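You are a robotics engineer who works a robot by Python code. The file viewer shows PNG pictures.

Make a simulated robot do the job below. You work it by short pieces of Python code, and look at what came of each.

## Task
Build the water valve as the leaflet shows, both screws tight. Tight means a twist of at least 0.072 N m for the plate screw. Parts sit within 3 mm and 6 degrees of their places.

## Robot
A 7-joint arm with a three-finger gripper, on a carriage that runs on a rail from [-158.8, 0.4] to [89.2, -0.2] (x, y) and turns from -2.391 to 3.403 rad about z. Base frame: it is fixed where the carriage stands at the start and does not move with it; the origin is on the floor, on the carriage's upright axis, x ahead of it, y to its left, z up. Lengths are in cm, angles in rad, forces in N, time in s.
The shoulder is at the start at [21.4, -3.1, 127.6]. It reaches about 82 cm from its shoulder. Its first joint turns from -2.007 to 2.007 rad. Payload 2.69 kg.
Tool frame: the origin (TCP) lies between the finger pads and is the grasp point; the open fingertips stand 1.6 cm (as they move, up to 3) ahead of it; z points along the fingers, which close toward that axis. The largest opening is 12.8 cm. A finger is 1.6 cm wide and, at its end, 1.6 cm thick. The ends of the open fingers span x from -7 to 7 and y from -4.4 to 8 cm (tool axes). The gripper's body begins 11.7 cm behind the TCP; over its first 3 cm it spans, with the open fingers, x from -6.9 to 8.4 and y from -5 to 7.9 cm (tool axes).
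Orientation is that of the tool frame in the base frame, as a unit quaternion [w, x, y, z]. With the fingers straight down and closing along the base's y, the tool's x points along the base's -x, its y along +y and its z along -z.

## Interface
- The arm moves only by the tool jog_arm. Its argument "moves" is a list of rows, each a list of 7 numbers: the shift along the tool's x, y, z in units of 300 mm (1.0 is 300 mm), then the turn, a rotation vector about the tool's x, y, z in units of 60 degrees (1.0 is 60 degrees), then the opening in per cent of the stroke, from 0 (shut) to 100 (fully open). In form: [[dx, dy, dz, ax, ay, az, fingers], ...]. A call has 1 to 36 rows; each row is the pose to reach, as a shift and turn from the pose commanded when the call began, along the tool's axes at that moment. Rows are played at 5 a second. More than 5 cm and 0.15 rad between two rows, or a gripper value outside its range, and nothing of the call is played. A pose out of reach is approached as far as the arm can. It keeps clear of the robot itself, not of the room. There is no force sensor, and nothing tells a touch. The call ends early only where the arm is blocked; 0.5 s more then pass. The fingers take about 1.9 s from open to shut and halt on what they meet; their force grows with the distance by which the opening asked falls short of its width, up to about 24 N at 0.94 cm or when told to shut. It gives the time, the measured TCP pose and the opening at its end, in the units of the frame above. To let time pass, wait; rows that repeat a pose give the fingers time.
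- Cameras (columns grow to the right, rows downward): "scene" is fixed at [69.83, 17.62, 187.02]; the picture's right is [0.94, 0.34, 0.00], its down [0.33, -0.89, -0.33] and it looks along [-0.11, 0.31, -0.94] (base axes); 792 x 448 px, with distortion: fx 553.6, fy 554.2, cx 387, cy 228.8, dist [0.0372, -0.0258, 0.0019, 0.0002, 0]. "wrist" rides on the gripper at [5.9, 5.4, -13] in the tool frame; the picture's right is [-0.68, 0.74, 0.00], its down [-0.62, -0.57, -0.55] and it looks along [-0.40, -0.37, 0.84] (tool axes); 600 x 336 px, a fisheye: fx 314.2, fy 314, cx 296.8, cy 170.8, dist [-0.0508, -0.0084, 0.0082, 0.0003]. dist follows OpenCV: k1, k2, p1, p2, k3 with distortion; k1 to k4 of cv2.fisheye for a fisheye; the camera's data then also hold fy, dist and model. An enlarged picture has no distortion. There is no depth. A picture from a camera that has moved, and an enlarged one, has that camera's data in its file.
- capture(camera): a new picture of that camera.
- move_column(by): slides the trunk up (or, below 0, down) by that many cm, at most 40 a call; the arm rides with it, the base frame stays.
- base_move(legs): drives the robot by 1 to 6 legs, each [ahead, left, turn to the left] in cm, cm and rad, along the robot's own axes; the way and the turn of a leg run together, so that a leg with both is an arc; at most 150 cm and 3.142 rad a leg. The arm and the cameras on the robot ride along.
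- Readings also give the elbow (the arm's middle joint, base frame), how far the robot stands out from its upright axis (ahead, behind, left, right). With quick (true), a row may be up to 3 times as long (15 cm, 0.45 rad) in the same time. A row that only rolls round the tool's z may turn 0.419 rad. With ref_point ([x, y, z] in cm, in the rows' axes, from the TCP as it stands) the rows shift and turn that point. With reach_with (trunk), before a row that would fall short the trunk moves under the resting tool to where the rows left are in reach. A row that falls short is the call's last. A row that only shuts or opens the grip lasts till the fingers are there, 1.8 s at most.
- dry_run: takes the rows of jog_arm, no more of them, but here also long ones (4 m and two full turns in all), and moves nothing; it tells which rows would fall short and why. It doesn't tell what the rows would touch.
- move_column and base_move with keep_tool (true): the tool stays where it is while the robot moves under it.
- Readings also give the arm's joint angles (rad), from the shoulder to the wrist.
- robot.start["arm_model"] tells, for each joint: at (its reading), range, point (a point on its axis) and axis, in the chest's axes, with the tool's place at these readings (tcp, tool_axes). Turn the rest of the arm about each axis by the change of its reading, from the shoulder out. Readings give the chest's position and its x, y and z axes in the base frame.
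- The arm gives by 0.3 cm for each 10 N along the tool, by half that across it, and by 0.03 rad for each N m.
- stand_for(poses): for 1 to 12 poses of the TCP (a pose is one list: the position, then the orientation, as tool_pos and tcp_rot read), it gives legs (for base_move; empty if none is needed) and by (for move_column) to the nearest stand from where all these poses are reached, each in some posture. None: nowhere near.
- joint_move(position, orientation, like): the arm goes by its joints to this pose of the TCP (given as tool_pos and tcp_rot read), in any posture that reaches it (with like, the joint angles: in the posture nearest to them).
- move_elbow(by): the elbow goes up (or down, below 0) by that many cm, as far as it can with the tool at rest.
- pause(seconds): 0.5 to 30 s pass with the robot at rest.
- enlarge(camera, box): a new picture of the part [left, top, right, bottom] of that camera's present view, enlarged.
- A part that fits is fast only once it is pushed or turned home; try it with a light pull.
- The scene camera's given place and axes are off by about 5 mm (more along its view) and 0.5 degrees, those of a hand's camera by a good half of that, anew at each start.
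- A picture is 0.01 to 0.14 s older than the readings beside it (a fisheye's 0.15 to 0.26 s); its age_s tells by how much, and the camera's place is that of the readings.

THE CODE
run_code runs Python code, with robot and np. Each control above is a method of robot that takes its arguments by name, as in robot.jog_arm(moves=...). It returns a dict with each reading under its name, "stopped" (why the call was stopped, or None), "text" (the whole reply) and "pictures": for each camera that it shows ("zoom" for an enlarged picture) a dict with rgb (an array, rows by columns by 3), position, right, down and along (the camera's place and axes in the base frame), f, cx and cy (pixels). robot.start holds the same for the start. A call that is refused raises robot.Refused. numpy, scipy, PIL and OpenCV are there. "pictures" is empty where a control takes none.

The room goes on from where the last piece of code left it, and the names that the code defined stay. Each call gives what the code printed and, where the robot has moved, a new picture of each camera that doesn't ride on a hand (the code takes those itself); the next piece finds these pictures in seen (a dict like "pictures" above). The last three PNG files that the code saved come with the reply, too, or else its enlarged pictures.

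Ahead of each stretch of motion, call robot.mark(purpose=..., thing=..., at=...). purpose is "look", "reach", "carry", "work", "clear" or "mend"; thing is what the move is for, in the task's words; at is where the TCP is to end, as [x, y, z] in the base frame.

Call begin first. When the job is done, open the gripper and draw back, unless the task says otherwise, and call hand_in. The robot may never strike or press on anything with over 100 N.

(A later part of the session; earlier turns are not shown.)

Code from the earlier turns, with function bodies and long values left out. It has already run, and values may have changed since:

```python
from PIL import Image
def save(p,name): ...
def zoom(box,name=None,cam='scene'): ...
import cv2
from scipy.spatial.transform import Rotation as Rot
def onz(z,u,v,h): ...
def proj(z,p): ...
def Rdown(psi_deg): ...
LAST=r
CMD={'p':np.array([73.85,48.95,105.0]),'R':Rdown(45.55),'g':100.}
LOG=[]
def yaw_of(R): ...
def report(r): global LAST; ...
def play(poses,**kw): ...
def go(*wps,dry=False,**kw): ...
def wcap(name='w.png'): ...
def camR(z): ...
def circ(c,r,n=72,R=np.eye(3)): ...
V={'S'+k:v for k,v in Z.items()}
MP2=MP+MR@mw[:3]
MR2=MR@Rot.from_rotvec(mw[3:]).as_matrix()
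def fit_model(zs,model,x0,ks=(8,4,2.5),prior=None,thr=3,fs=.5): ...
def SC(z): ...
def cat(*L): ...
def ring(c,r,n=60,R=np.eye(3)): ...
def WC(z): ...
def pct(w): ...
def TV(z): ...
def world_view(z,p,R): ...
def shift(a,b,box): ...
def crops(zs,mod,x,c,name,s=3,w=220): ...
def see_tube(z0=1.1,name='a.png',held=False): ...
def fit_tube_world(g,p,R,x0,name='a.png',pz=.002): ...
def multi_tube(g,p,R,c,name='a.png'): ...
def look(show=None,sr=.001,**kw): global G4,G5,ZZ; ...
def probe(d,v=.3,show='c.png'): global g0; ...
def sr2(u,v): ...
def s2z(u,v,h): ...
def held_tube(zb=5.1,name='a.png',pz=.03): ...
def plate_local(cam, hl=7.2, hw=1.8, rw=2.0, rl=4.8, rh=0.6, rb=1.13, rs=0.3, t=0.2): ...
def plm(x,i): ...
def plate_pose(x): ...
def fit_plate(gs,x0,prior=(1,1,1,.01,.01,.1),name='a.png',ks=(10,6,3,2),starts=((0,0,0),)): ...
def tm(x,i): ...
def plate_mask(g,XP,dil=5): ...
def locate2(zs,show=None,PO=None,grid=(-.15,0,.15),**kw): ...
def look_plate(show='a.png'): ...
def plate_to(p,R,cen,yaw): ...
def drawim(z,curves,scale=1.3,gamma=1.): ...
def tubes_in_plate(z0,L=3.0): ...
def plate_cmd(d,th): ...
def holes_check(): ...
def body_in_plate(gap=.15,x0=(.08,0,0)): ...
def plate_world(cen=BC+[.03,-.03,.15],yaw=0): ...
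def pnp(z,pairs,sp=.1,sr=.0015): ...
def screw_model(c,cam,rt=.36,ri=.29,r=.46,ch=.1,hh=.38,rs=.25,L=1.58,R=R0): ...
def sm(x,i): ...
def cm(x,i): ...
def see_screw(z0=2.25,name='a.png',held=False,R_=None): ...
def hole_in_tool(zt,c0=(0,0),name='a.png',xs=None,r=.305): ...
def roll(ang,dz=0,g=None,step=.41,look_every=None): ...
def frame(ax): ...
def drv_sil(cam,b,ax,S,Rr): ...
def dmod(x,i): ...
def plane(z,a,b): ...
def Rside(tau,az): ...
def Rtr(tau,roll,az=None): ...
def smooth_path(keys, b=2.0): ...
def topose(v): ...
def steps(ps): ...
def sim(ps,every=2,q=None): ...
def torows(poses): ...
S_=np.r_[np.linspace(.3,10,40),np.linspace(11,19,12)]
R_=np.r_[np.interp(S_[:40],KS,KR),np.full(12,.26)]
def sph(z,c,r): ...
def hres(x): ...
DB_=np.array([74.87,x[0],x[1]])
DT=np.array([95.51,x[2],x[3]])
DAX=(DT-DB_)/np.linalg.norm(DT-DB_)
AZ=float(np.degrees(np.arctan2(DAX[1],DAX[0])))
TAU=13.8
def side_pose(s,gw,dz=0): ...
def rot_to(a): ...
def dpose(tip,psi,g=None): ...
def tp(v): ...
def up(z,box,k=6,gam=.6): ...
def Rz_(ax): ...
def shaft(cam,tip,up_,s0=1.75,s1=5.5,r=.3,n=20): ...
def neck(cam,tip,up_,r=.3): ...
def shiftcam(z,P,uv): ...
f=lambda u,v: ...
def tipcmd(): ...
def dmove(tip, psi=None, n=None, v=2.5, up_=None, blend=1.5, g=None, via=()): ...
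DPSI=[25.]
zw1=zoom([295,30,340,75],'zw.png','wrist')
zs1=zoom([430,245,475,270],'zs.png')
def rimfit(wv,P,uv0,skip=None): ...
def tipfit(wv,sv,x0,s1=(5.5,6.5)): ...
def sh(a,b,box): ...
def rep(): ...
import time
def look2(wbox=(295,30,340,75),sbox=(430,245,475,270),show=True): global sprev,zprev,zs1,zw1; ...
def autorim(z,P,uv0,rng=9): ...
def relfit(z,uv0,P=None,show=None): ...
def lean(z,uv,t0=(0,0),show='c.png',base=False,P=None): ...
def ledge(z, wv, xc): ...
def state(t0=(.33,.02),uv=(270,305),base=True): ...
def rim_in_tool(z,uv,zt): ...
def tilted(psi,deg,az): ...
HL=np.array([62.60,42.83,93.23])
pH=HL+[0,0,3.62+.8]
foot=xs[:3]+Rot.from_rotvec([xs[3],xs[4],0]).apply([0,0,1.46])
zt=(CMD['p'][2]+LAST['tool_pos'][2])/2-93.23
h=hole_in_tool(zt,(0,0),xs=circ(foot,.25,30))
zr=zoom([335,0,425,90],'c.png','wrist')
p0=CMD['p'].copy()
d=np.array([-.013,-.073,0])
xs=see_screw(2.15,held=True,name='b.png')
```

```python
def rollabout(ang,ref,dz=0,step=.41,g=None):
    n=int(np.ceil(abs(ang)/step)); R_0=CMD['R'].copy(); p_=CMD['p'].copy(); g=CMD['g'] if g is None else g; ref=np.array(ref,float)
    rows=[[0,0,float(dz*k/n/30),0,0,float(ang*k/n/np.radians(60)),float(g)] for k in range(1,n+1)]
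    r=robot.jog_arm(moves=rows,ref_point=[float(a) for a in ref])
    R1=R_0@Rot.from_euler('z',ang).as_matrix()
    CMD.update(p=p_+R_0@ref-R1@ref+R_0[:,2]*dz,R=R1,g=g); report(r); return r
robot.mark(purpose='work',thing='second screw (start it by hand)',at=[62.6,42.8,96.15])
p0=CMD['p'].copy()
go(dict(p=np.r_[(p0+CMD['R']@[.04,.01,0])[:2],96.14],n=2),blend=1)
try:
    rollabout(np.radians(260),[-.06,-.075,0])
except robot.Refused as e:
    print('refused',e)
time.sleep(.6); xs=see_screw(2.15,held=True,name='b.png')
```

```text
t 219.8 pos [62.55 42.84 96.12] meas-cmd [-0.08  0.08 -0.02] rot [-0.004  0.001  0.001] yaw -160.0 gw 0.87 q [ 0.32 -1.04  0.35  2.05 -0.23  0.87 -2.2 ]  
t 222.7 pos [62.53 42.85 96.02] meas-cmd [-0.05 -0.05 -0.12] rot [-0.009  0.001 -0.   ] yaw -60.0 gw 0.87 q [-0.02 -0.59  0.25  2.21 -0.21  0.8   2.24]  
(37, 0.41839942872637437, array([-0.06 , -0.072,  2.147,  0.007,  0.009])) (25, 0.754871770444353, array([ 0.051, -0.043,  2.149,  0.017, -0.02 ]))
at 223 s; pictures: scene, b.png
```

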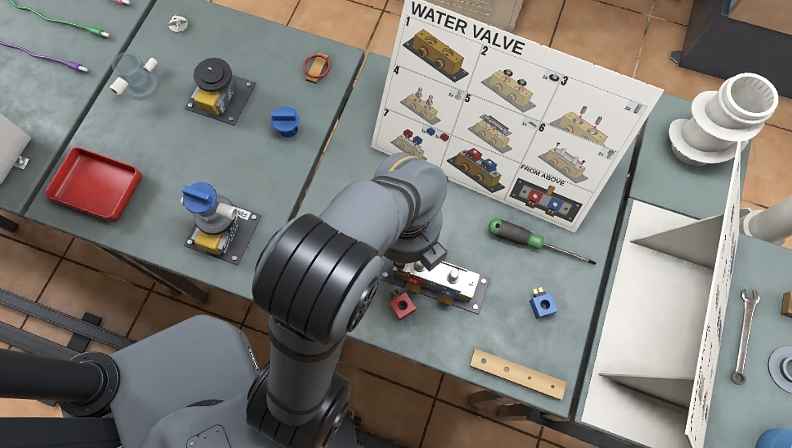

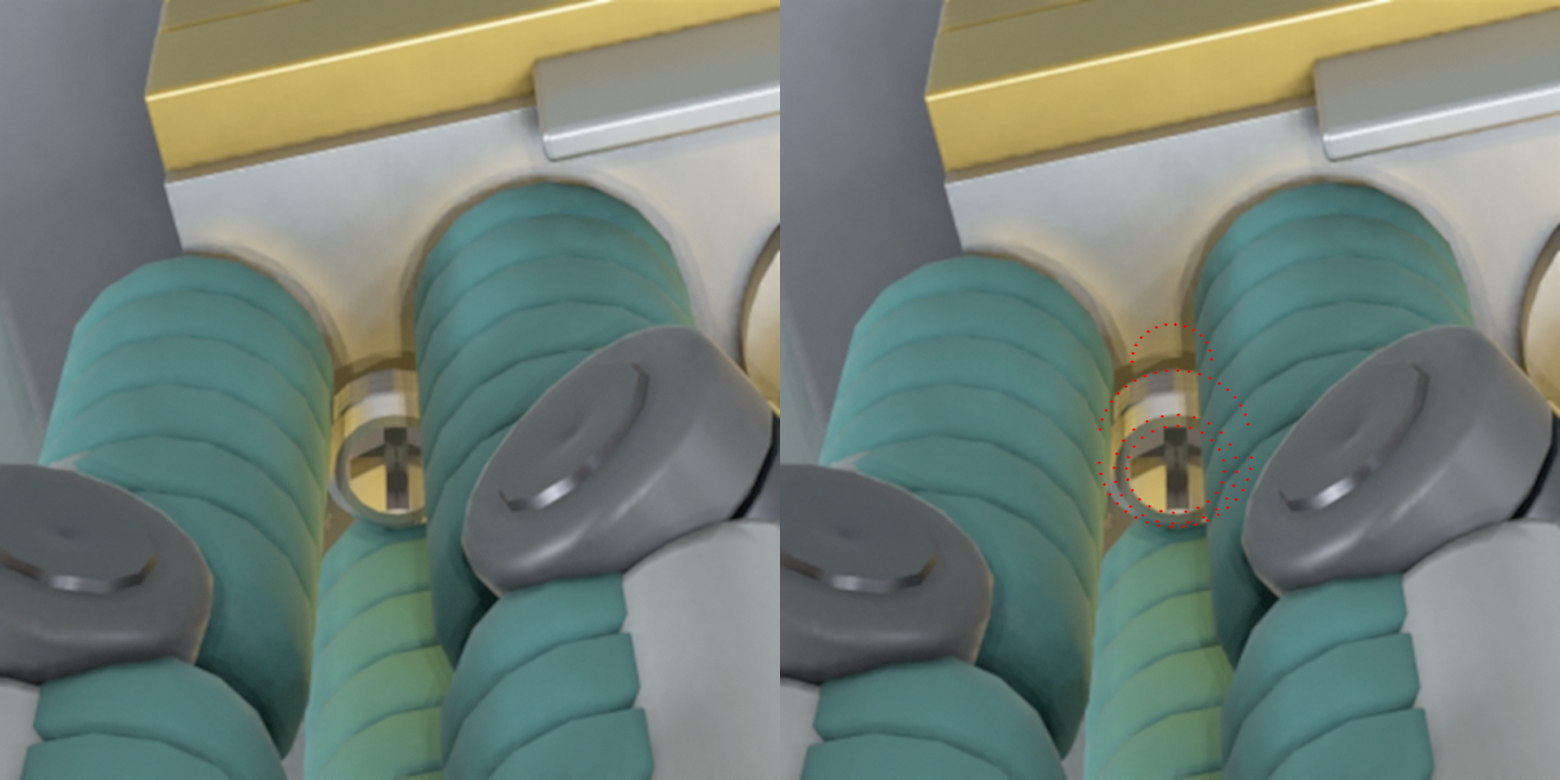

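```python
g0=zoom([272,108,322,158],None,'wrist'); p0=CMD['p'].copy()
go(dict(p=p0+[0,0,.2],n=2),blend=1); time.sleep(.7)
g1=zoom([272,108,322,158],None,'wrist'); print('background',shift(g0,g1,(100,40,450,130)),'head',shift(g0,g1,(262,320,322,400)), np.array(g1['position'])-np.array(g0['position']))
```

```text
t 223.3 pos [62.53 42.85 96.02] meas-cmd [-0.05 -0.05 -0.32] rot [-0.009  0.001  0.004] yaw -59.7 gw 0.87 q [-0.02 -0.59  0.25  2.21 -0.21  0.8   2.24]  
background (array([ 1.35, -0.15]), 0.982) head (array([-0.04, -0.03]), 0.999) [-0.05  0.09  0.  ]
at 223 s; pictures: scene, 512_zoom.png, 514_zoom.png
```

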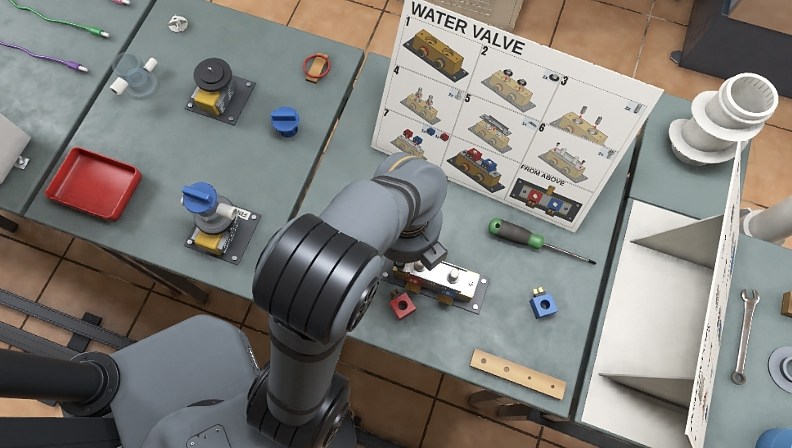

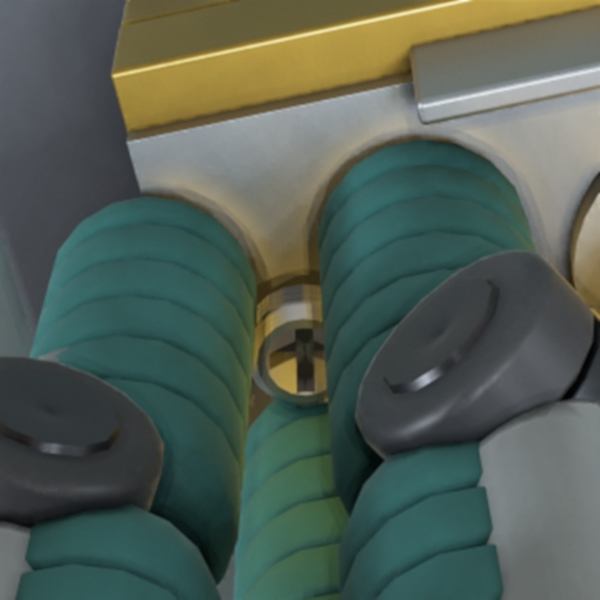

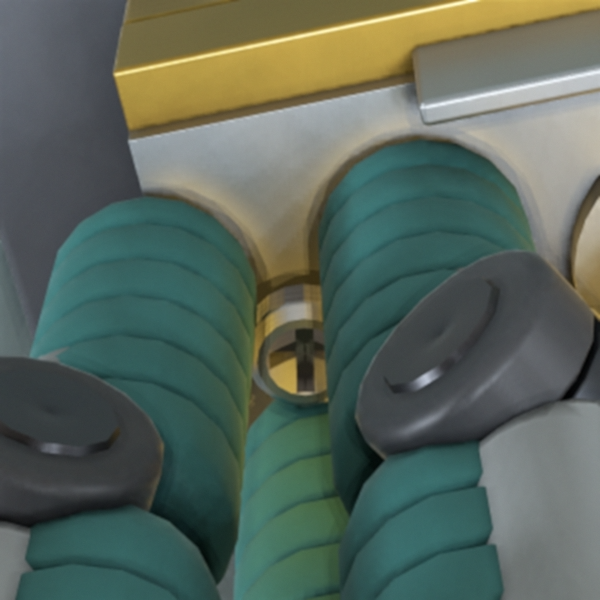

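```python
zd=zoom([478,205,608,279],None); sv=SC(zd)
def dm(x,i):
    b=np.array([x[0],x[1],DB_[2]]); ax=np.array([np.cos(x[2]),np.sin(x[2]),(DT[2]-DB_[2])/20.66]); ax/=np.linalg.norm(ax)
    return drv_sil(sv['position'],b,ax,S_,np.where(S_>10.5,.3,R_))
x,sd,res,D=fit_model([sv],dm,[DB_[0],DB_[1],np.radians(.6)],ks=(12,6,3)); print(x,np.degrees(x[2]),sd,res,DB_,AZ,TAU)
Image.fromarray(drawim(sv,[dm(x,0)[0],DT[None]],1.6,.7)).save('a.png'); xd=x
```

```text
[62.423 55.895  0.027] 1.549359611433401 [1.141 0.026 0.002] 0.46444963997084443 [74.87  55.859 89.839] 1.1865824823341824 13.8
at 223 s; pictures: a.png
```

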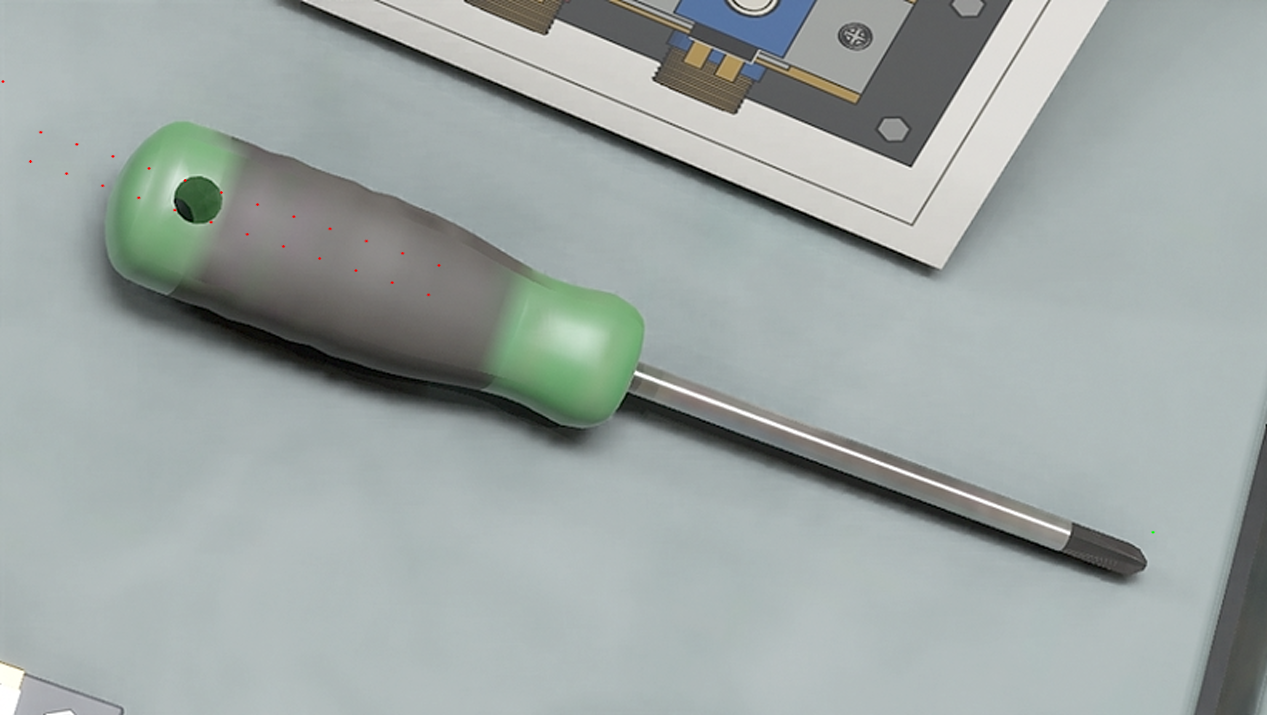

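```python
tipn=onz(sv,1146/1.6,565/1.6,DT[2]); print(tipn,DT)
def dm(x,i):
    ax=np.array([np.cos(x[1]),np.sin(x[1]),(DT[2]-DB_[2])/20.66]); ax/=np.linalg.norm(ax); b=np.array([tipn[0],x[0],DT[2]])-ax*20.7
    return drv_sil(sv['position'],b,ax,S_,np.where(S_>10.5,.3,R_))
x,sd,res,D=fit_model([sv],dm,[tipn[1],0.],ks=(12,6,3)); print(x,np.degrees(x[1]),sd,res)
AZn=np.degrees(x[1]); DAXn=np.array([np.cos(x[1]),np.sin(x[1]),(DT[2]-DB_[2])/20.66]); DAXn/=np.linalg.norm(DAXn); DBn=np.array([tipn[0],x[0],DT[2]])-DAXn*20.7; print(DBn,DB_,DAX)
Image.fromarray(drawim(sv,[dm(x,0)[0]],1.6,.7)).save('a.png')
```

```text
[95.551 55.6   88.642] [95.51  56.286 88.642]
[55.589 -0.006] -0.33752757922677823 [0.007 0.001] 0.7860897121484139
[74.886 55.711 89.839] [74.87  55.859 89.839] [ 0.998  0.021 -0.058]
at 223 s; pictures: a.png
```

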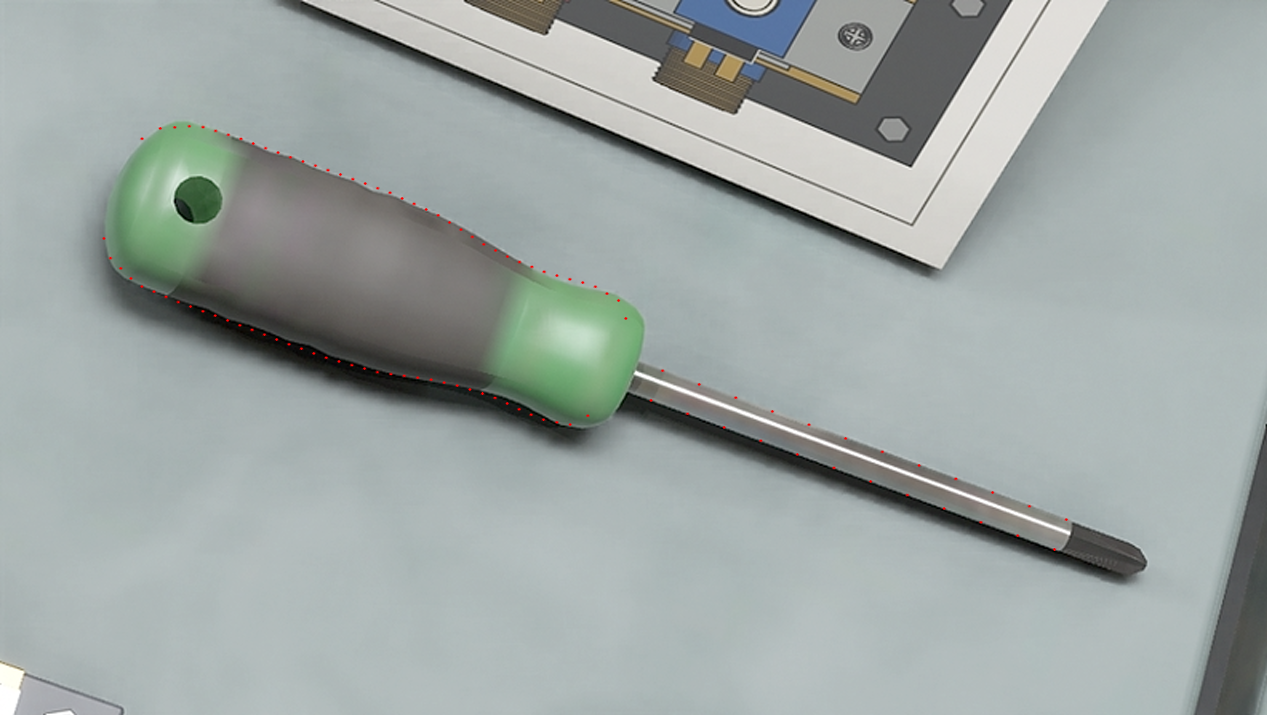

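```python
pP2=np.array([76.0,55.72,91.11]); p0=CMD['p'].copy(); g=CMD['g']
robot.mark(purpose='clear',thing='second screw',at=[float(p0[0]),float(p0[1]),100.])
ps0=[(np.r_[p0[:2],z_],CMD['R'].copy(),pct(w_)) for z_,w_ in ((96.12,.3),(96.1,1.3),(96.15,1.6),(96.8,1.6),(98.3,1.6))]
keys=[(0,np.r_[p0[:2],98.3,90,330,pct(1.6),0]),(2,np.r_[p0[:2]+[.1,.1],101,89,316,pct(1.6),0]),(12,np.r_[67,46,104,68,218,pct(3),0]),(14,np.r_[73,51.5,104,40,105,pct(4.5),0]),(10,np.r_[75.4,55.2,99,18,22,pct(4.9),-.3]),(3,np.r_[pP2+[-.2,0,3.2],13.8,0,pct(4.9),-.3])]
ps=[topose(v) for v in smooth_path(keys,1.6)]
print(len(ps),steps(ps0+ps),np.abs(topose(keys[0][1])[1]-CMD['R']).max()); sim(ps0+ps,5)
if steps(ps0+ps)[1]<.15:
    play(ps0+ps[:8]); robot.mark(purpose='reach',thing='screwdriver',at=[float(a) for a in pP2]); play(ps[8:]); time.sleep(.6)
    w=wcap('w.png'); zs=zoom([470,190,620,275],'zs.png'); zv=zoom([385,235,490,300],'zv.png')
```

```text
43 (np.float64(1.563869965782182), 0.14827825211248596) 5.551115123125783e-16
0 [62.6 42.9 96.1] [-0.01 -0.6   0.26  2.23 -0.2   0.75  2.26] 0.0 elbow [ 60.  26. 141.] wrist [ 63.  43. 124.] cam [ 64.  51. 109.]
5 [62.6 42.9 98.7] [-0.01 -0.6   0.2   2.19 -0.24  0.88  2.19] 0.0 elbow [ 59.  25. 141.] wrist [ 63.  43. 127.] cam [ 64.  51. 112.]
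10 [ 63.8  43.8 101.8] [-0.   -0.69  0.16  2.09 -0.42  1.04  1.65] 0.0 elbow [ 59.  24. 142.] wrist [ 61.  44. 130.] cam [ 59.  51. 114.]
15 [ 65.6  45.  103. ] [-0.01 -0.76  0.18  2.04 -0.63  1.11  1.11] 0.0 elbow [ 58.  24. 141.] wrist [ 58.  45. 130.] cam [ 55.  48. 114.]
20 [ 67.5  46.4 104. ] [-0.04 -0.79  0.23  2.   -0.83  1.18  0.54] 0.0 elbow [ 57.  26. 141.] wrist [ 56.  46. 130.] cam [ 55.  44. 113.]
25 [ 69.6  48.4 104. ] [-0.09 -0.79  0.32  1.97 -1.04  1.23  0.  ] 0.0 elbow [ 56.  29. 140.] wrist [ 54.  48. 127.] cam [ 59.  42. 112.]
30 [ 71.7  50.3 104. ] [-0.15 -0.75  0.42  1.96 -1.25  1.29 -0.55] 0.0 elbow [ 55.  32. 139.] wrist [ 52.  50. 124.] cam [ 64.  42. 114.]
35 [ 73.5  52.2 103. ] [-0.23 -0.68  0.56  1.95 -1.46  1.36 -1.1 ] 0.0 elbow [ 53.  36. 136.] wrist [ 51.  52. 119.] cam [ 66.  47. 116.]
40 [ 74.6  54.  100.6] [-0.32 -0.59  0.78  1.91 -1.68  1.47 -1.64] 0.0 elbow [ 51.  41. 132.] wrist [ 49.  54. 112.] cam [ 66.  54. 113.]
45 [75.6 55.5 96.2] [-0.42 -0.47  1.05  1.79 -1.86  1.61 -2.2 ] 0.0 elbow [ 50.  46. 125.] wrist [ 49.  56. 104.] cam [ 65.  61. 106.]
47 [75.8 55.7 94.3] [-0.44 -0.44  1.14  1.74 -1.89  1.63 -2.33] 0.0 elbow [ 50.  46. 123.] wrist [ 49.  56. 101.] cam [ 64.  62. 103.]
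t 226.7 pos [ 64.48  44.4  102.24] meas-cmd [-0.05  0.12 -0.04] rot [-0.001 -0.004  0.004] yaw -4.0 gw 2.25 q [-0.02 -0.7   0.16  2.06 -0.52  1.09  1.42]  
t 234.1 pos [75.83 55.67 94.09] meas-cmd [ 0.03 -0.05 -0.22] rot [ 0.001 -0.003  0.004] yaw -90.1 gw 4.91 q [-0.45 -0.43  1.12  1.75 -1.9   1.64 -2.33]
at 234 s; pictures: scene, w.png, zs.png, zv.png
```

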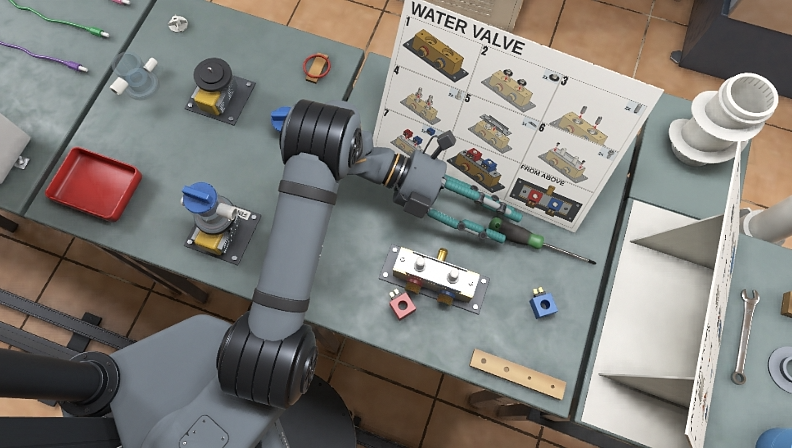

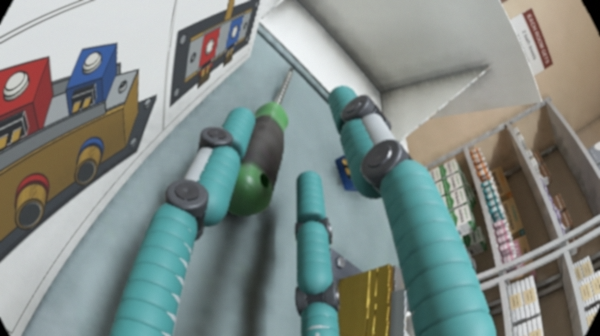

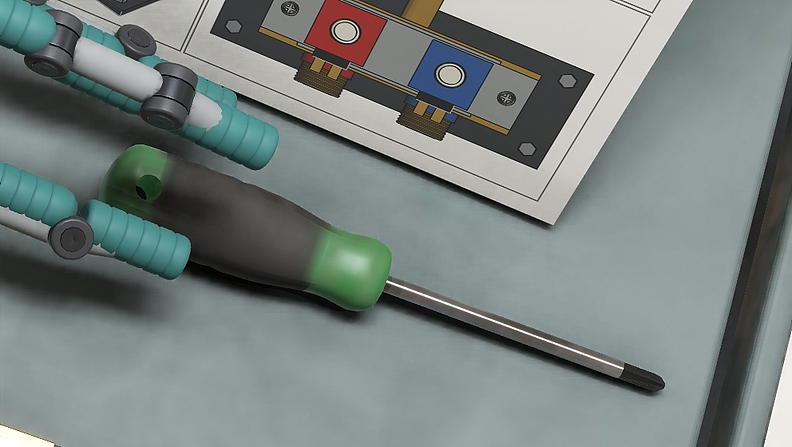

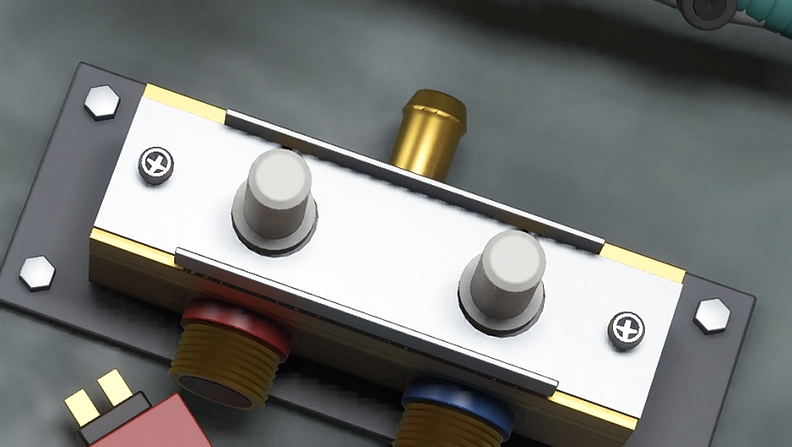

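```python
V['SL0']=zoom([390,248,425,268],None); V['SR0']=zoom([452,272,487,292],None)
V['Sred2']=zoom([372,286,432,322],None); V['Sblue2']=zoom([512,284,574,322],None)
Image.fromarray(np.vstack([np.hstack([V['SL0']['rgb'],V['SR0']['rgb']]),np.hstack([V['Sred2']['rgb'][:448,:792] if V['Sred2']['rgb'].shape==V['SL0']['rgb'].shape else cv2.resize(V['Sred2']['rgb'],V['SL0']['rgb'].shape[1::-1]),cv2.resize(V['Sblue2']['rgb'],V['SL0']['rgb'].shape[1::-1])])])).save('a.png')
RP2=Rside(13.8,-.3)
go(dict(p=pP2+[0,0,.9],v=1.5),dict(p=pP2+[0,0,.2],g=pct(4.6),n=2),blend=1.2)
play([(pP2+[0,0,.05],RP2,pct(4.0)),(pP2,RP2,pct(3.3)),(pP2,RP2,pct(2.8)),(pP2,RP2,pct(2.8))]); time.sleep(.6)
w=wcap('w.png')
```

```text
t 235.5 pos [76.02 55.71 91.26] meas-cmd [ 0.02 -0.01 -0.05] rot [ 0.003 -0.006  0.001] yaw -90.3 gw 4.61 q [-0.45 -0.42  1.22  1.7  -1.91  1.63 -2.29]  
t 246.0 pos [76.06 55.76 91.11] meas-cmd [0.06 0.04 0.  ] rot [ 0.002 -0.     0.001] yaw -90.2 gw 3.81 q [-0.45 -0.42  1.22  1.69 -1.91  1.62 -2.28]
at 247 s; pictures: scene, a.png, w.png
```

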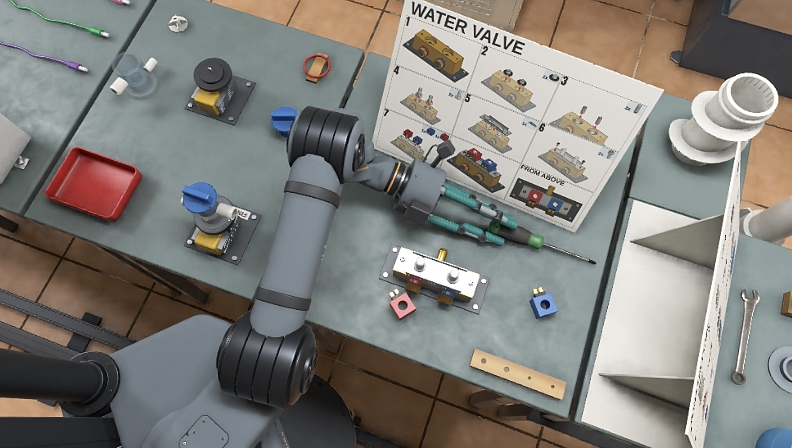

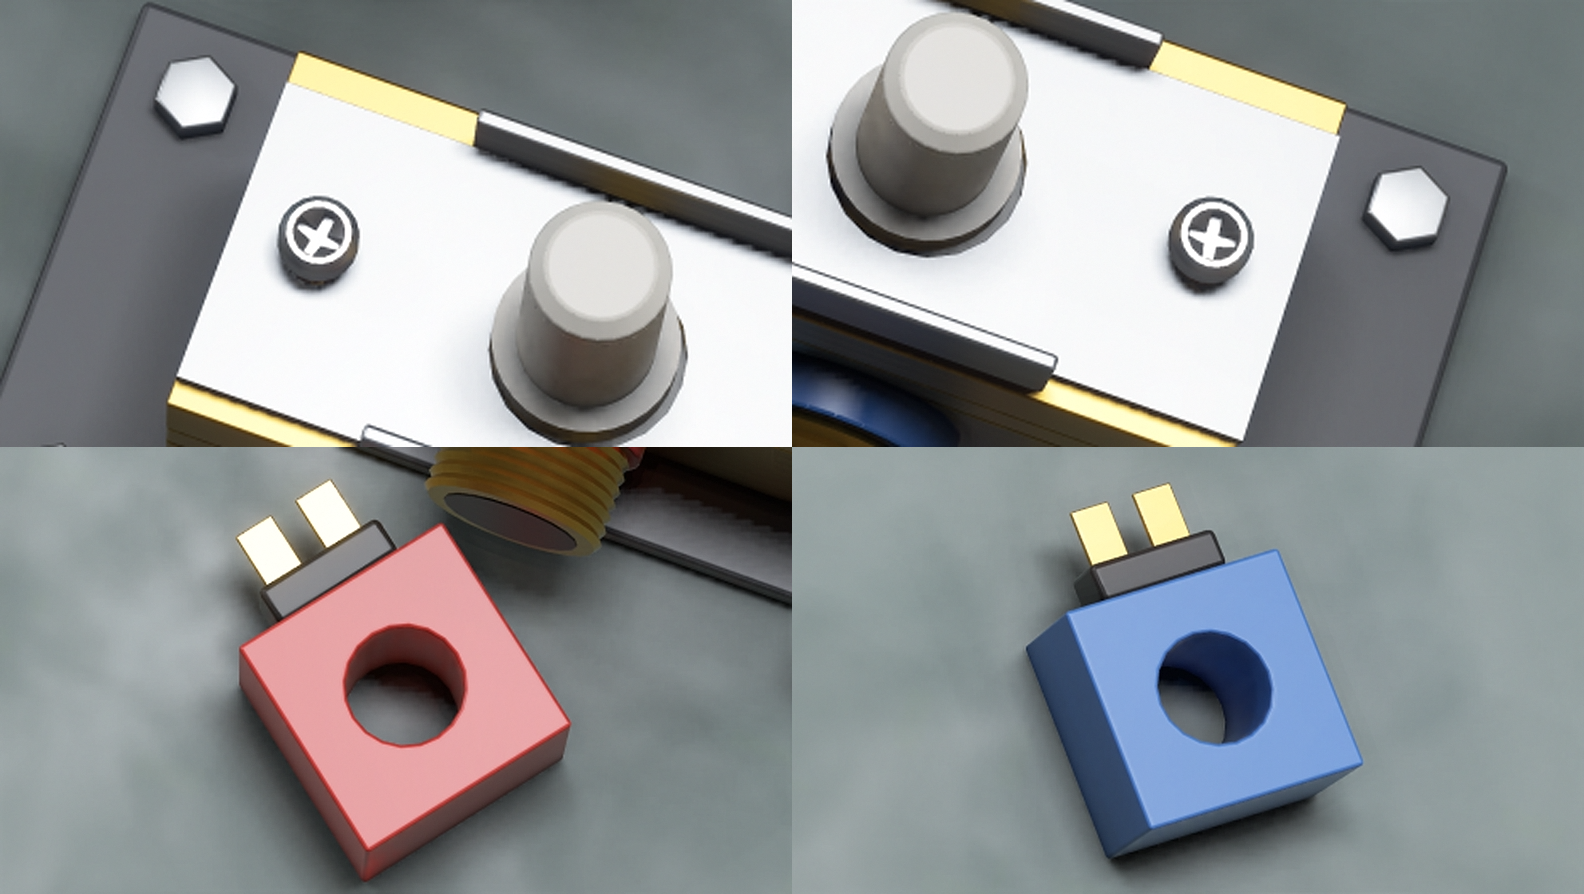

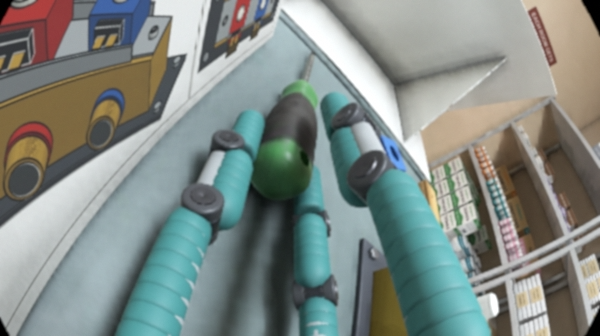

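```python
def crossang(sv,c,z):
    # direction of the bright slot floor, from a polar profile
    G=sv['rgb'].mean(2).astype(np.float32); a=np.radians(np.arange(0,360,3)); pr=[]
    for t in a:
        P=np.c_[c[0]+np.linspace(.12,.2,5)*np.cos(t),c[1]+np.linspace(.12,.2,5)*np.sin(t),np.full(5,z)]; uv=proj(sv,P).astype(np.float32)
        pr.append(cv2.remap(G,uv[:,0:1],uv[:,1:2],cv2.INTER_LINEAR).mean())
    F=(np.array(pr)*np.exp(4j*a)).sum(); return np.degrees(np.angle(F))/4, abs(F)/len(a)
def screw_scene(z,uv,zt):
    sv=SC(z); x,sd,res,D=fit_model([sv],lambda x,i:cat(ring(np.r_[x[:2],zt],.365,30),ring(np.r_[x[:2],zt],.286,30)),onz(sv,*uv,zt)[:2],ks=(4,2.5,2))
    return x,res,crossang(sv,x,zt-.21)
print('left',screw_scene(V['SL0'],(319,232),94.0)); print('right',screw_scene(V['SR0'],(420,233),94.05))
TT=np.array([-.15,2.40,19.42]); TA=np.array([-.008,.192,.981]); Rd=rot_to(TA)
D0=CMD['R']@Rd; tau0=np.degrees(np.arcsin(-D0[2,2])); az0=np.degrees(np.arctan2(D0[1,2],D0[0,2])); r0=Rot.from_matrix(Rside(tau0,az0).T@D0).as_rotvec(degrees=True)[2]
SL=np.array([62.60,42.83,94.0]); PSI=200.; g=CMD['g']
pE=dpose(SL+[0,0,5.5],PSI)[0]; pF=dpose(SL+[0,0,1.6],PSI)[0]
keys=[(0,np.r_[CMD['p'],tau0,r0,g,az0]),(2,np.r_[CMD['p']+[0,0,1.5],tau0,r0,g,az0]),(3,np.r_[75,54.6,100.5,4,4,g,az0]),(5,np.r_[71,51,110,28,26,g,0]),(6,np.r_[65.5,45.5,118.5,66,55,g,0]),(4,np.r_[pE,90,270-PSI,g,0]),(2.5,np.r_[pF,90,270-PSI,g,0])]
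ps=[tp(v) for v in smooth_path(keys,2.0)]; print(len(ps),steps(ps))
print([tuple((p+R@TT).round(1)) for p,R,_ in ps[::2]]); sim(ps,4)
if steps(ps)[1]<.15:
    robot.mark(purpose='carry',thing='screwdriver',at=[float(a) for a in pF]); play(ps); DPSI[0]=PSI
    look2(sbox=(385,240,445,274),show=False); save(zw1,'a.png'); save(zs1,'b.png')
```

```text
left (array([62.583, 42.854]), 0.1538312145052176, (np.float64(-10.987755439603104), np.float64(46.248706562729716)))
right (array([74.988, 42.857]), 0.10837640582912009, (np.float64(5.7117385289628855), np.float64(45.09119651955443)))
25 (np.float64(2.6162619733654173), 0.13624391110102446)
[(np.float64(95.4), np.float64(55.5), np.float64(89.0)), (np.float64(95.3), np.float64(55.4), np.float64(90.7)), (np.float64(94.8), np.float64(54.8), np.float64(95.0)), (np.float64(93.4), np.float64(54.0), np.float64(98.0)), (np.float64(91.0), np.float64(52.9), np.float64(98.7)), (np.float64(88.0), np.float64(51.7), np.float64(99.5)), (np.float64(83.9), np.float64(50.2), np.float64(99.3)), (np.float64(79.0), np.float64(48.6), np.float64(99.4)), (np.float64(73.7), np.float64(46.9), np.float64(100.0)), (np.float64(68.7), np.float64(45.1), np.float64(99.6)), (np.float64(63.9), np.float64(43.3), np.float64(99.3)), (np.float64(62.6), np.float64(42.8), np.float64(97.1)), (np.float64(62.6), np.float64(42.8), np.float64(95.6))]
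0 [76.  55.7 91.3] [-0.45 -0.42  1.23  1.68 -1.91  1.62 -2.28] 0.0 elbow [ 50.  47. 120.] wrist [49. 56. 98.] cam [ 65.  62. 100.]
4 [75.4 55.  97.6] [-0.44 -0.45  1.01  1.85 -1.88  1.62 -2.3 ] 0.0 elbow [ 49.  45. 126.] wrist [ 48.  55. 105.] cam [ 64.  61. 106.]
8 [ 72.7  52.6 105.9] [-0.4  -0.53  0.52  2.07 -1.64  1.43 -2.26] 0.0 elbow [ 50.  36. 137.] wrist [ 48.  51. 119.] cam [ 64.  56. 118.]
12 [ 69.4  49.4 112.5] [-0.34 -0.54  0.09  2.02 -1.21  1.35 -2.46] 0.0 elbow [ 53.  24. 142.] wrist [ 51.  46. 133.] cam [ 66.  50. 127.]
16 [ 65.8  45.8 117.9] [-0.23 -0.5  -0.12  1.79 -0.8   1.55 -2.69] 0.0 elbow [ 55.  18. 143.] wrist [ 56.  41. 144.] cam [ 69.  43. 133.]
20 [ 63.4  42.  118.8] [-0.05 -0.44 -0.17  1.73 -0.45  1.69 -2.76] 0.0 elbow [ 57.  15. 143.] wrist [ 64.  37. 146.] cam [ 71.  37. 131.]
24 [ 63.1  41.5 115.1] [-0.03 -0.43 -0.19  1.91 -0.32  1.5  -2.71] 0.0 elbow [ 57.  14. 143.] wrist [ 65.  36. 143.] cam [ 71.  36. 127.]
t 252.0 pos [ 62.94  41.52 115.07] meas-cmd [-0.12 -0.02 -0.05] rot [-0.003 -0.003  0.006] yaw -159.7 gw 3.81 q [ 0.11 -0.65 -0.14  1.84 -0.34  1.52 -2.62]
at 253 s; pictures: scene, a.png, b.png
```

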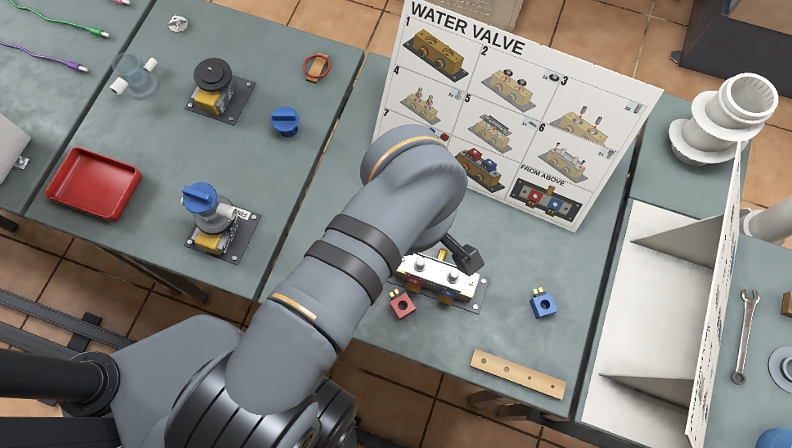

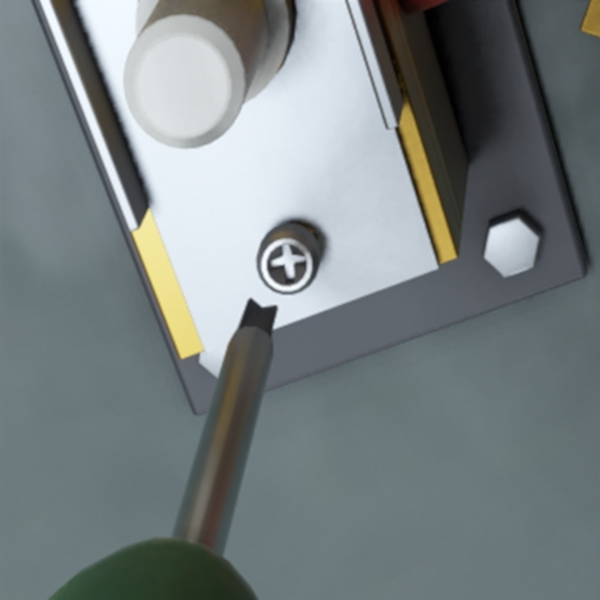

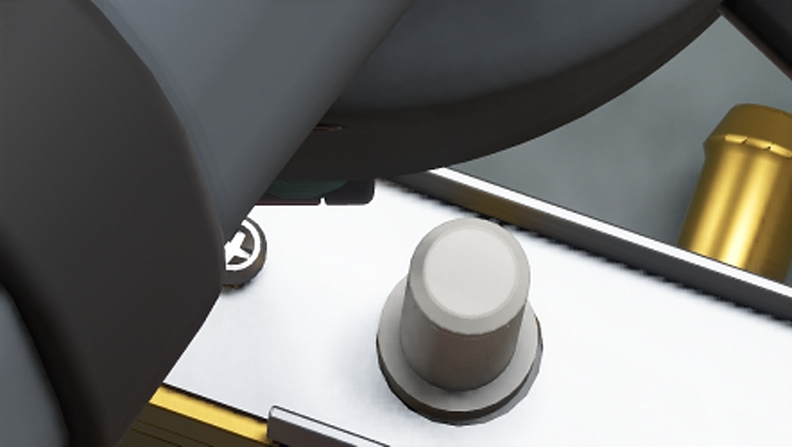

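```python
SL=np.array([62.585,42.85,94.0])
def tip_in_tool(z,zt=19.42,show=None,x0=None,ax0=None,s1=6.5):
    tv=TV(z); x0=TT[:2] if x0 is None else x0; ax0=TA if ax0 is None else ax0
    def m(x,i):
        t=np.r_[x[:2],zt]; u=-np.array([x[2],x[3],1.]); return cat(shaft(MP2,t,u,1.75,s1),neck(MP2,t,u),neck(MP2,t,u))
    best=None
    for dx in (-.12,0,.12):
        for dy in (-.12,0,.12):
            xi=np.r_[x0+np.array([dx,dy]),ax0[:2]/ax0[2]]
            x,sd,res,D=fit_model([tv],m,xi,ks=(6,3,2),prior=[1,1,.01,.01])
            uv,ok,n=D[0]; e=((proj(tv,m(x,0)[0])-uv)*n).sum(1); sc=int((ok&(abs(e)<.8)).sum())
            if best is None or sc>best[0]: best=(sc,res,x)
    x=best[2]; t=np.r_[x[:2],zt]; a=np.r_[x[2:],1.]; print('tip in tool',t.round(3),(a/np.linalg.norm(a)).round(3),best[:2])
    return t,a/np.linalg.norm(a),m(x,0)[0]
TTn,TAn,pts=tip_in_tool(zw1)
wv,res=rimfit(WC(zw1),SL,(286,265)); Rw=camR(wv)@MR2.T; pw=wv['position']-Rw@MP2; tw=pw+Rw@TTn; print('tip - screw',tw-SL,res,'cross',crossang(wv,SL,SL[2]-.21))
im=drawim(wv,[pts@Rw.T+pw,circ(SL,.365,30),tw[None]],6,.7); Image.fromarray(im[1250:2250,1150:2150]).save('a.png')
```

```text
tip in tool [-0.06   2.268 19.42 ] [0.003 0.19  0.982] (44, 0.16682424218296127)
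tip - screw [0.082 0.14  1.433] 0.1424316909327489 cross (np.float64(-10.567351102221828), np.float64(38.75463417997191))
at 253 s; pictures: a.png
```

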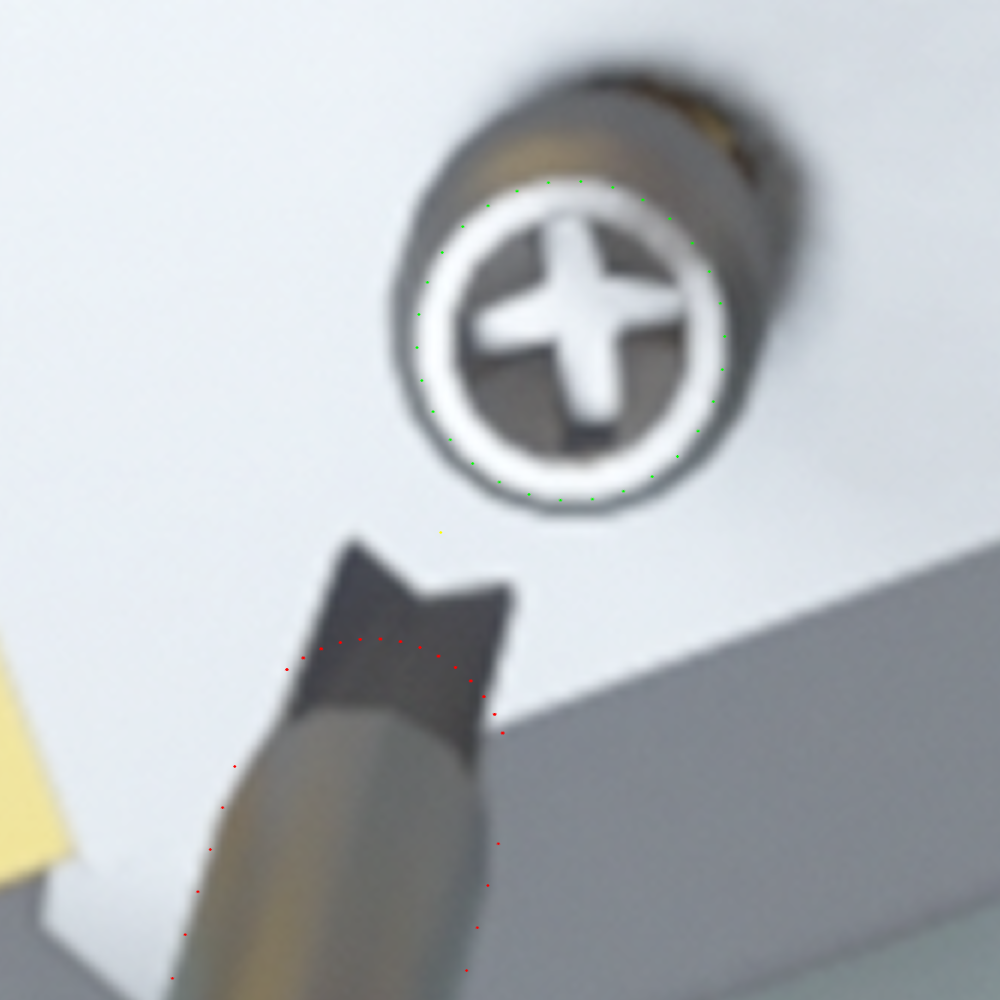

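```python
TTn,TAn,pts=tip_in_tool(zw1,x0=np.array([-.12,2.1]),ax0=np.array([0,.18,.98]))
tw=pw+Rw@TTn; print('tip - screw',tw-SL)
im=drawim(wv,[pts@Rw.T+pw,circ(SL,.365,30),tw[None]],6,.7); Image.fromarray(im[1250:2250,1150:2150]).save('a.png')
def wings(wv,tw,uvs):
    P=np.array([onz(wv,*p,tw[2]+.28) for p in uvs]); d=P-tw; e=P[1]-P[0]
    print('wing az',np.degrees(np.arctan2(d[:,1],d[:,0])).round(1),np.hypot(d[:,0],d[:,1]).round(2),'by chord',((np.degrees(np.arctan2(e[1],e[0]))-45)%90).round(1))
wings(wv,tw,[((1150+353)/6-.42,(1250+538)/6-.42),((1150+513)/6-.42,(1250+584)/6-.42)])
```

```text
tip in tool [-0.154  2.122 19.42 ] [-0.005  0.178  0.984] (64, 0.23456291864895962)
tip - screw [-0.056  0.242  1.46 ]
wing az [  5.  -78.6] [0.28 0.29] by chord 9.4
at 253 s; pictures: a.png
```

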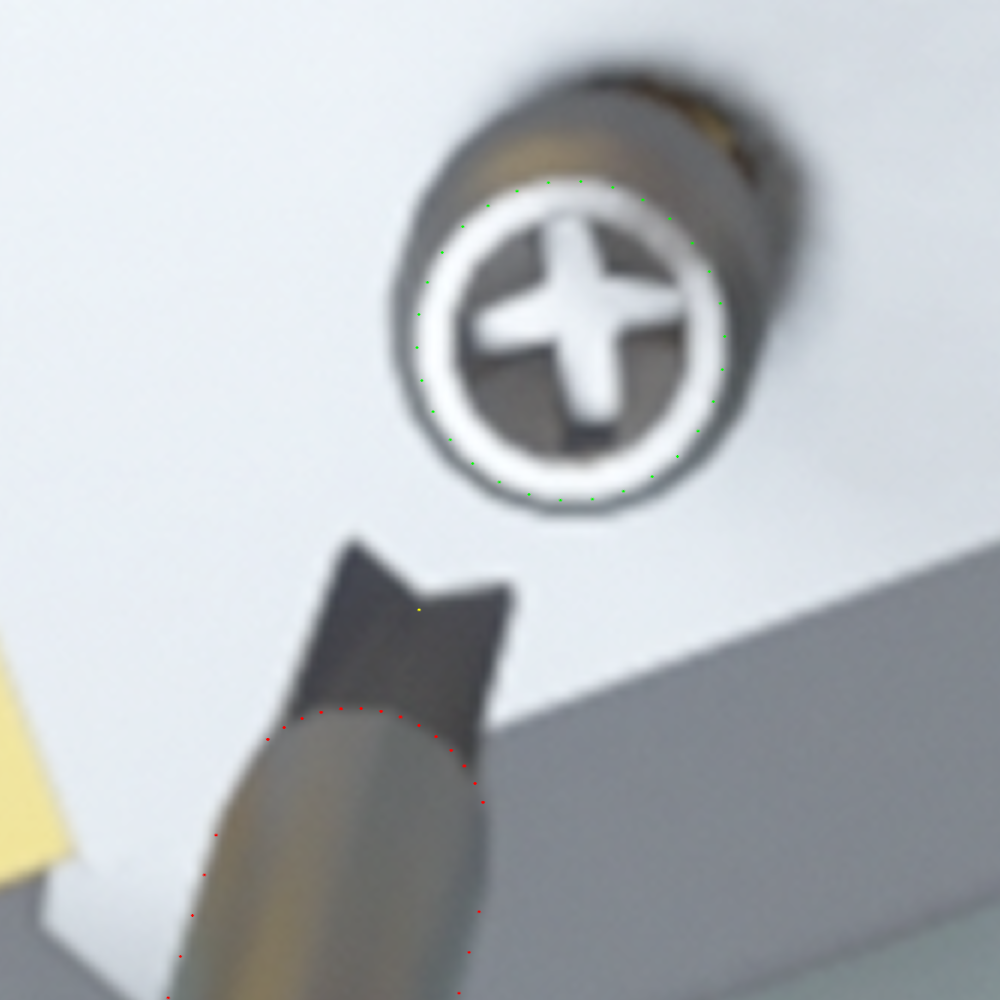

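```python
TT=TTn.copy(); TA=TAn.copy(); Rd=rot_to(TA)
off=tw-SL; t=tipcmd(); TL=t-off; print('screw top in command frame',TL)
LEAN=np.array([np.sin(np.radians(3.5))*np.cos(np.radians(271)),np.sin(np.radians(3.5))*np.sin(np.radians(271)),np.cos(np.radians(3.5))]); lv=Rot.from_matrix(rot_to(LEAN)).as_rotvec()
robot.mark(purpose='work',thing='left screw (seat the screwdriver)',at=[float(a) for a in CMD['p']+[0,-1,-1.8]])
dmove(TL+[0,0,-.27],181.,n=3,up_=LEAN,blend=1.5,via=[(4,np.r_[TL+[0,0,.5],181.,lv,CMD['g']])])
look2(sbox=(385,240,445,274))
```

```text
screw top in command frame [62.559 42.843 94.193]
t 254.7 pos [ 62.64  40.35 113.38] meas-cmd [-0.03  0.06  0.09] rot [-0.001  0.     0.003] yaw -178.9 gw 3.81 q [ 0.04 -0.59 -0.27  2.05 -0.32  1.34 -2.2 ]
at 255 s; pictures: scene, a.png, b.png
```

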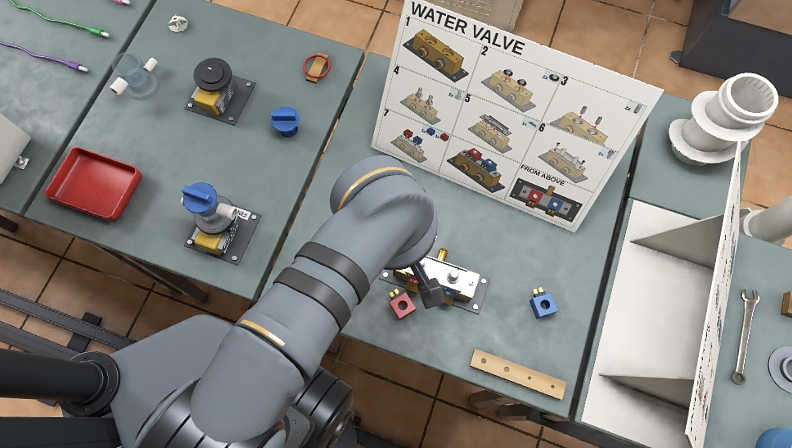

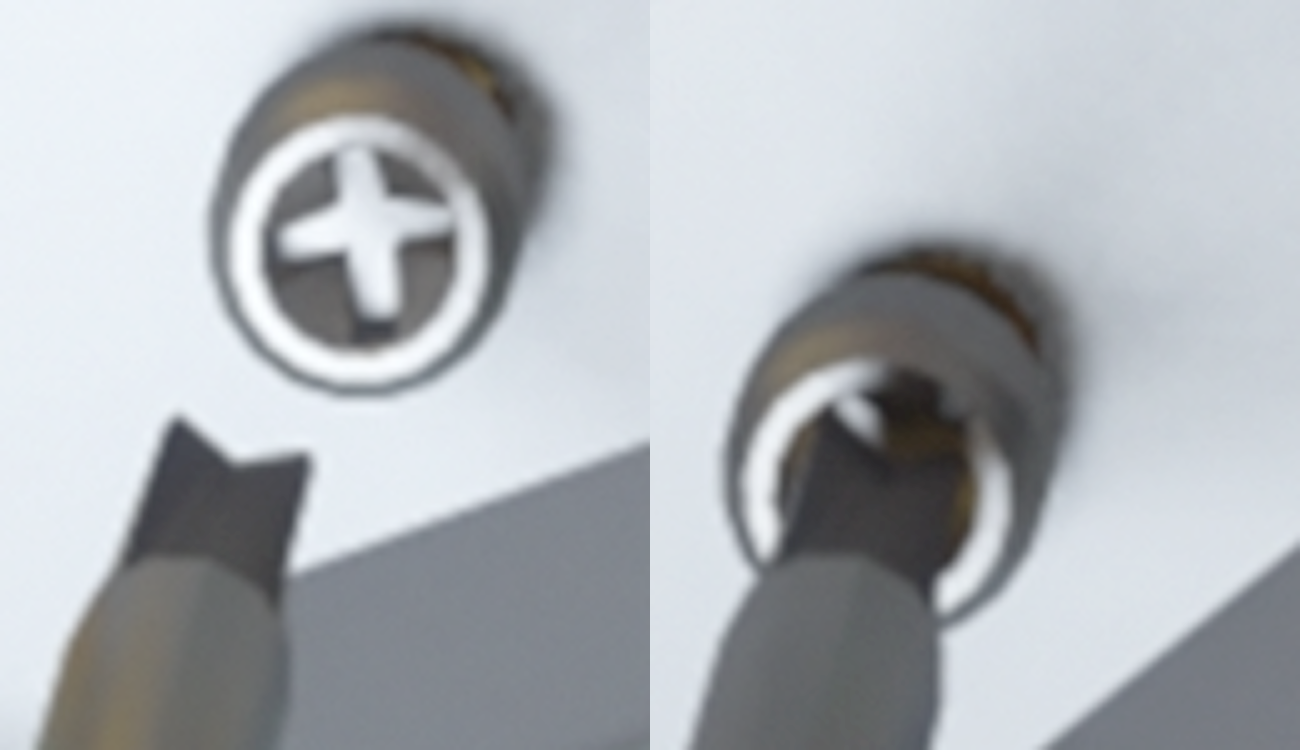

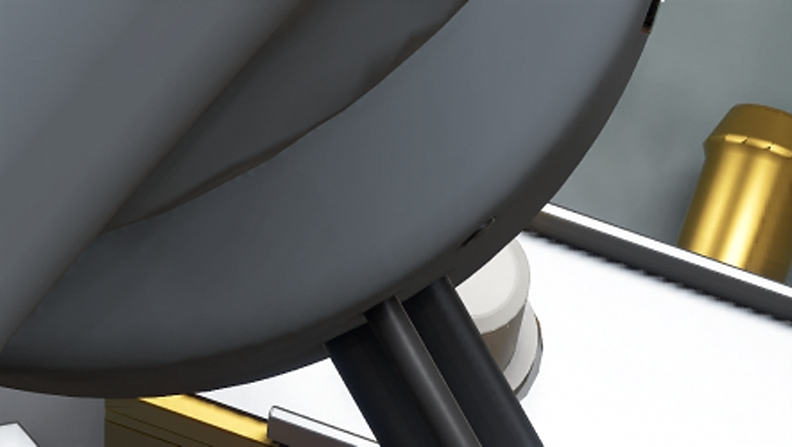

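```python
def seat(z,P,uv0,zt=None,x0=None,ax0=None,show='c.png',rng=6):
    zt=TT[2] if zt is None else zt
    tt,ta,pts=tip_in_tool(z,zt,x0=x0,ax0=ax0)
    uv=autorim(z,P,uv0,rng); wv,res=rimfit(WC(z),P,uv); Rw=camR(wv)@MR2.T; pw=wv['position']-Rw@MP2; tw=pw+Rw@tt
    d=tw-wv['position']; s=((P-tw)[:2]@d[:2])/(d[:2]@d[:2]); q=tw+s*d
    print('rim uv',proj(wv,P[None])[0].round(1),'tip-screw (arm depth)',(tw-P).round(3),'| on the axis',(q-P).round(3),round(res,2))
    if show:
        c=proj(wv,P[None])[0]; im=drawim(wv,[pts@Rw.T+pw,circ(P,.365,30),circ(P,.286,30),tw[None]],6,.7); a,b=int(c[1]*6),int(c[0]*6); Image.fromarray(im[max(a-400,0):a+400,max(b-400,0):b+400]).save(show)
    return tt,ta,wv,tw
tt,ta,wv,tw=seat(zw1,SL,(261,314))
```

```text
tip in tool [-0.16   2.128 19.42 ] [-0.009  0.174  0.985] (62, 0.29516875890035543)
rim uv [259.9 313.5] tip-screw (arm depth) [-0.01   0.01  -0.181] | on the axis [-0.004 -0.002 -0.148] 0.16
at 255 s; pictures: c.png
```

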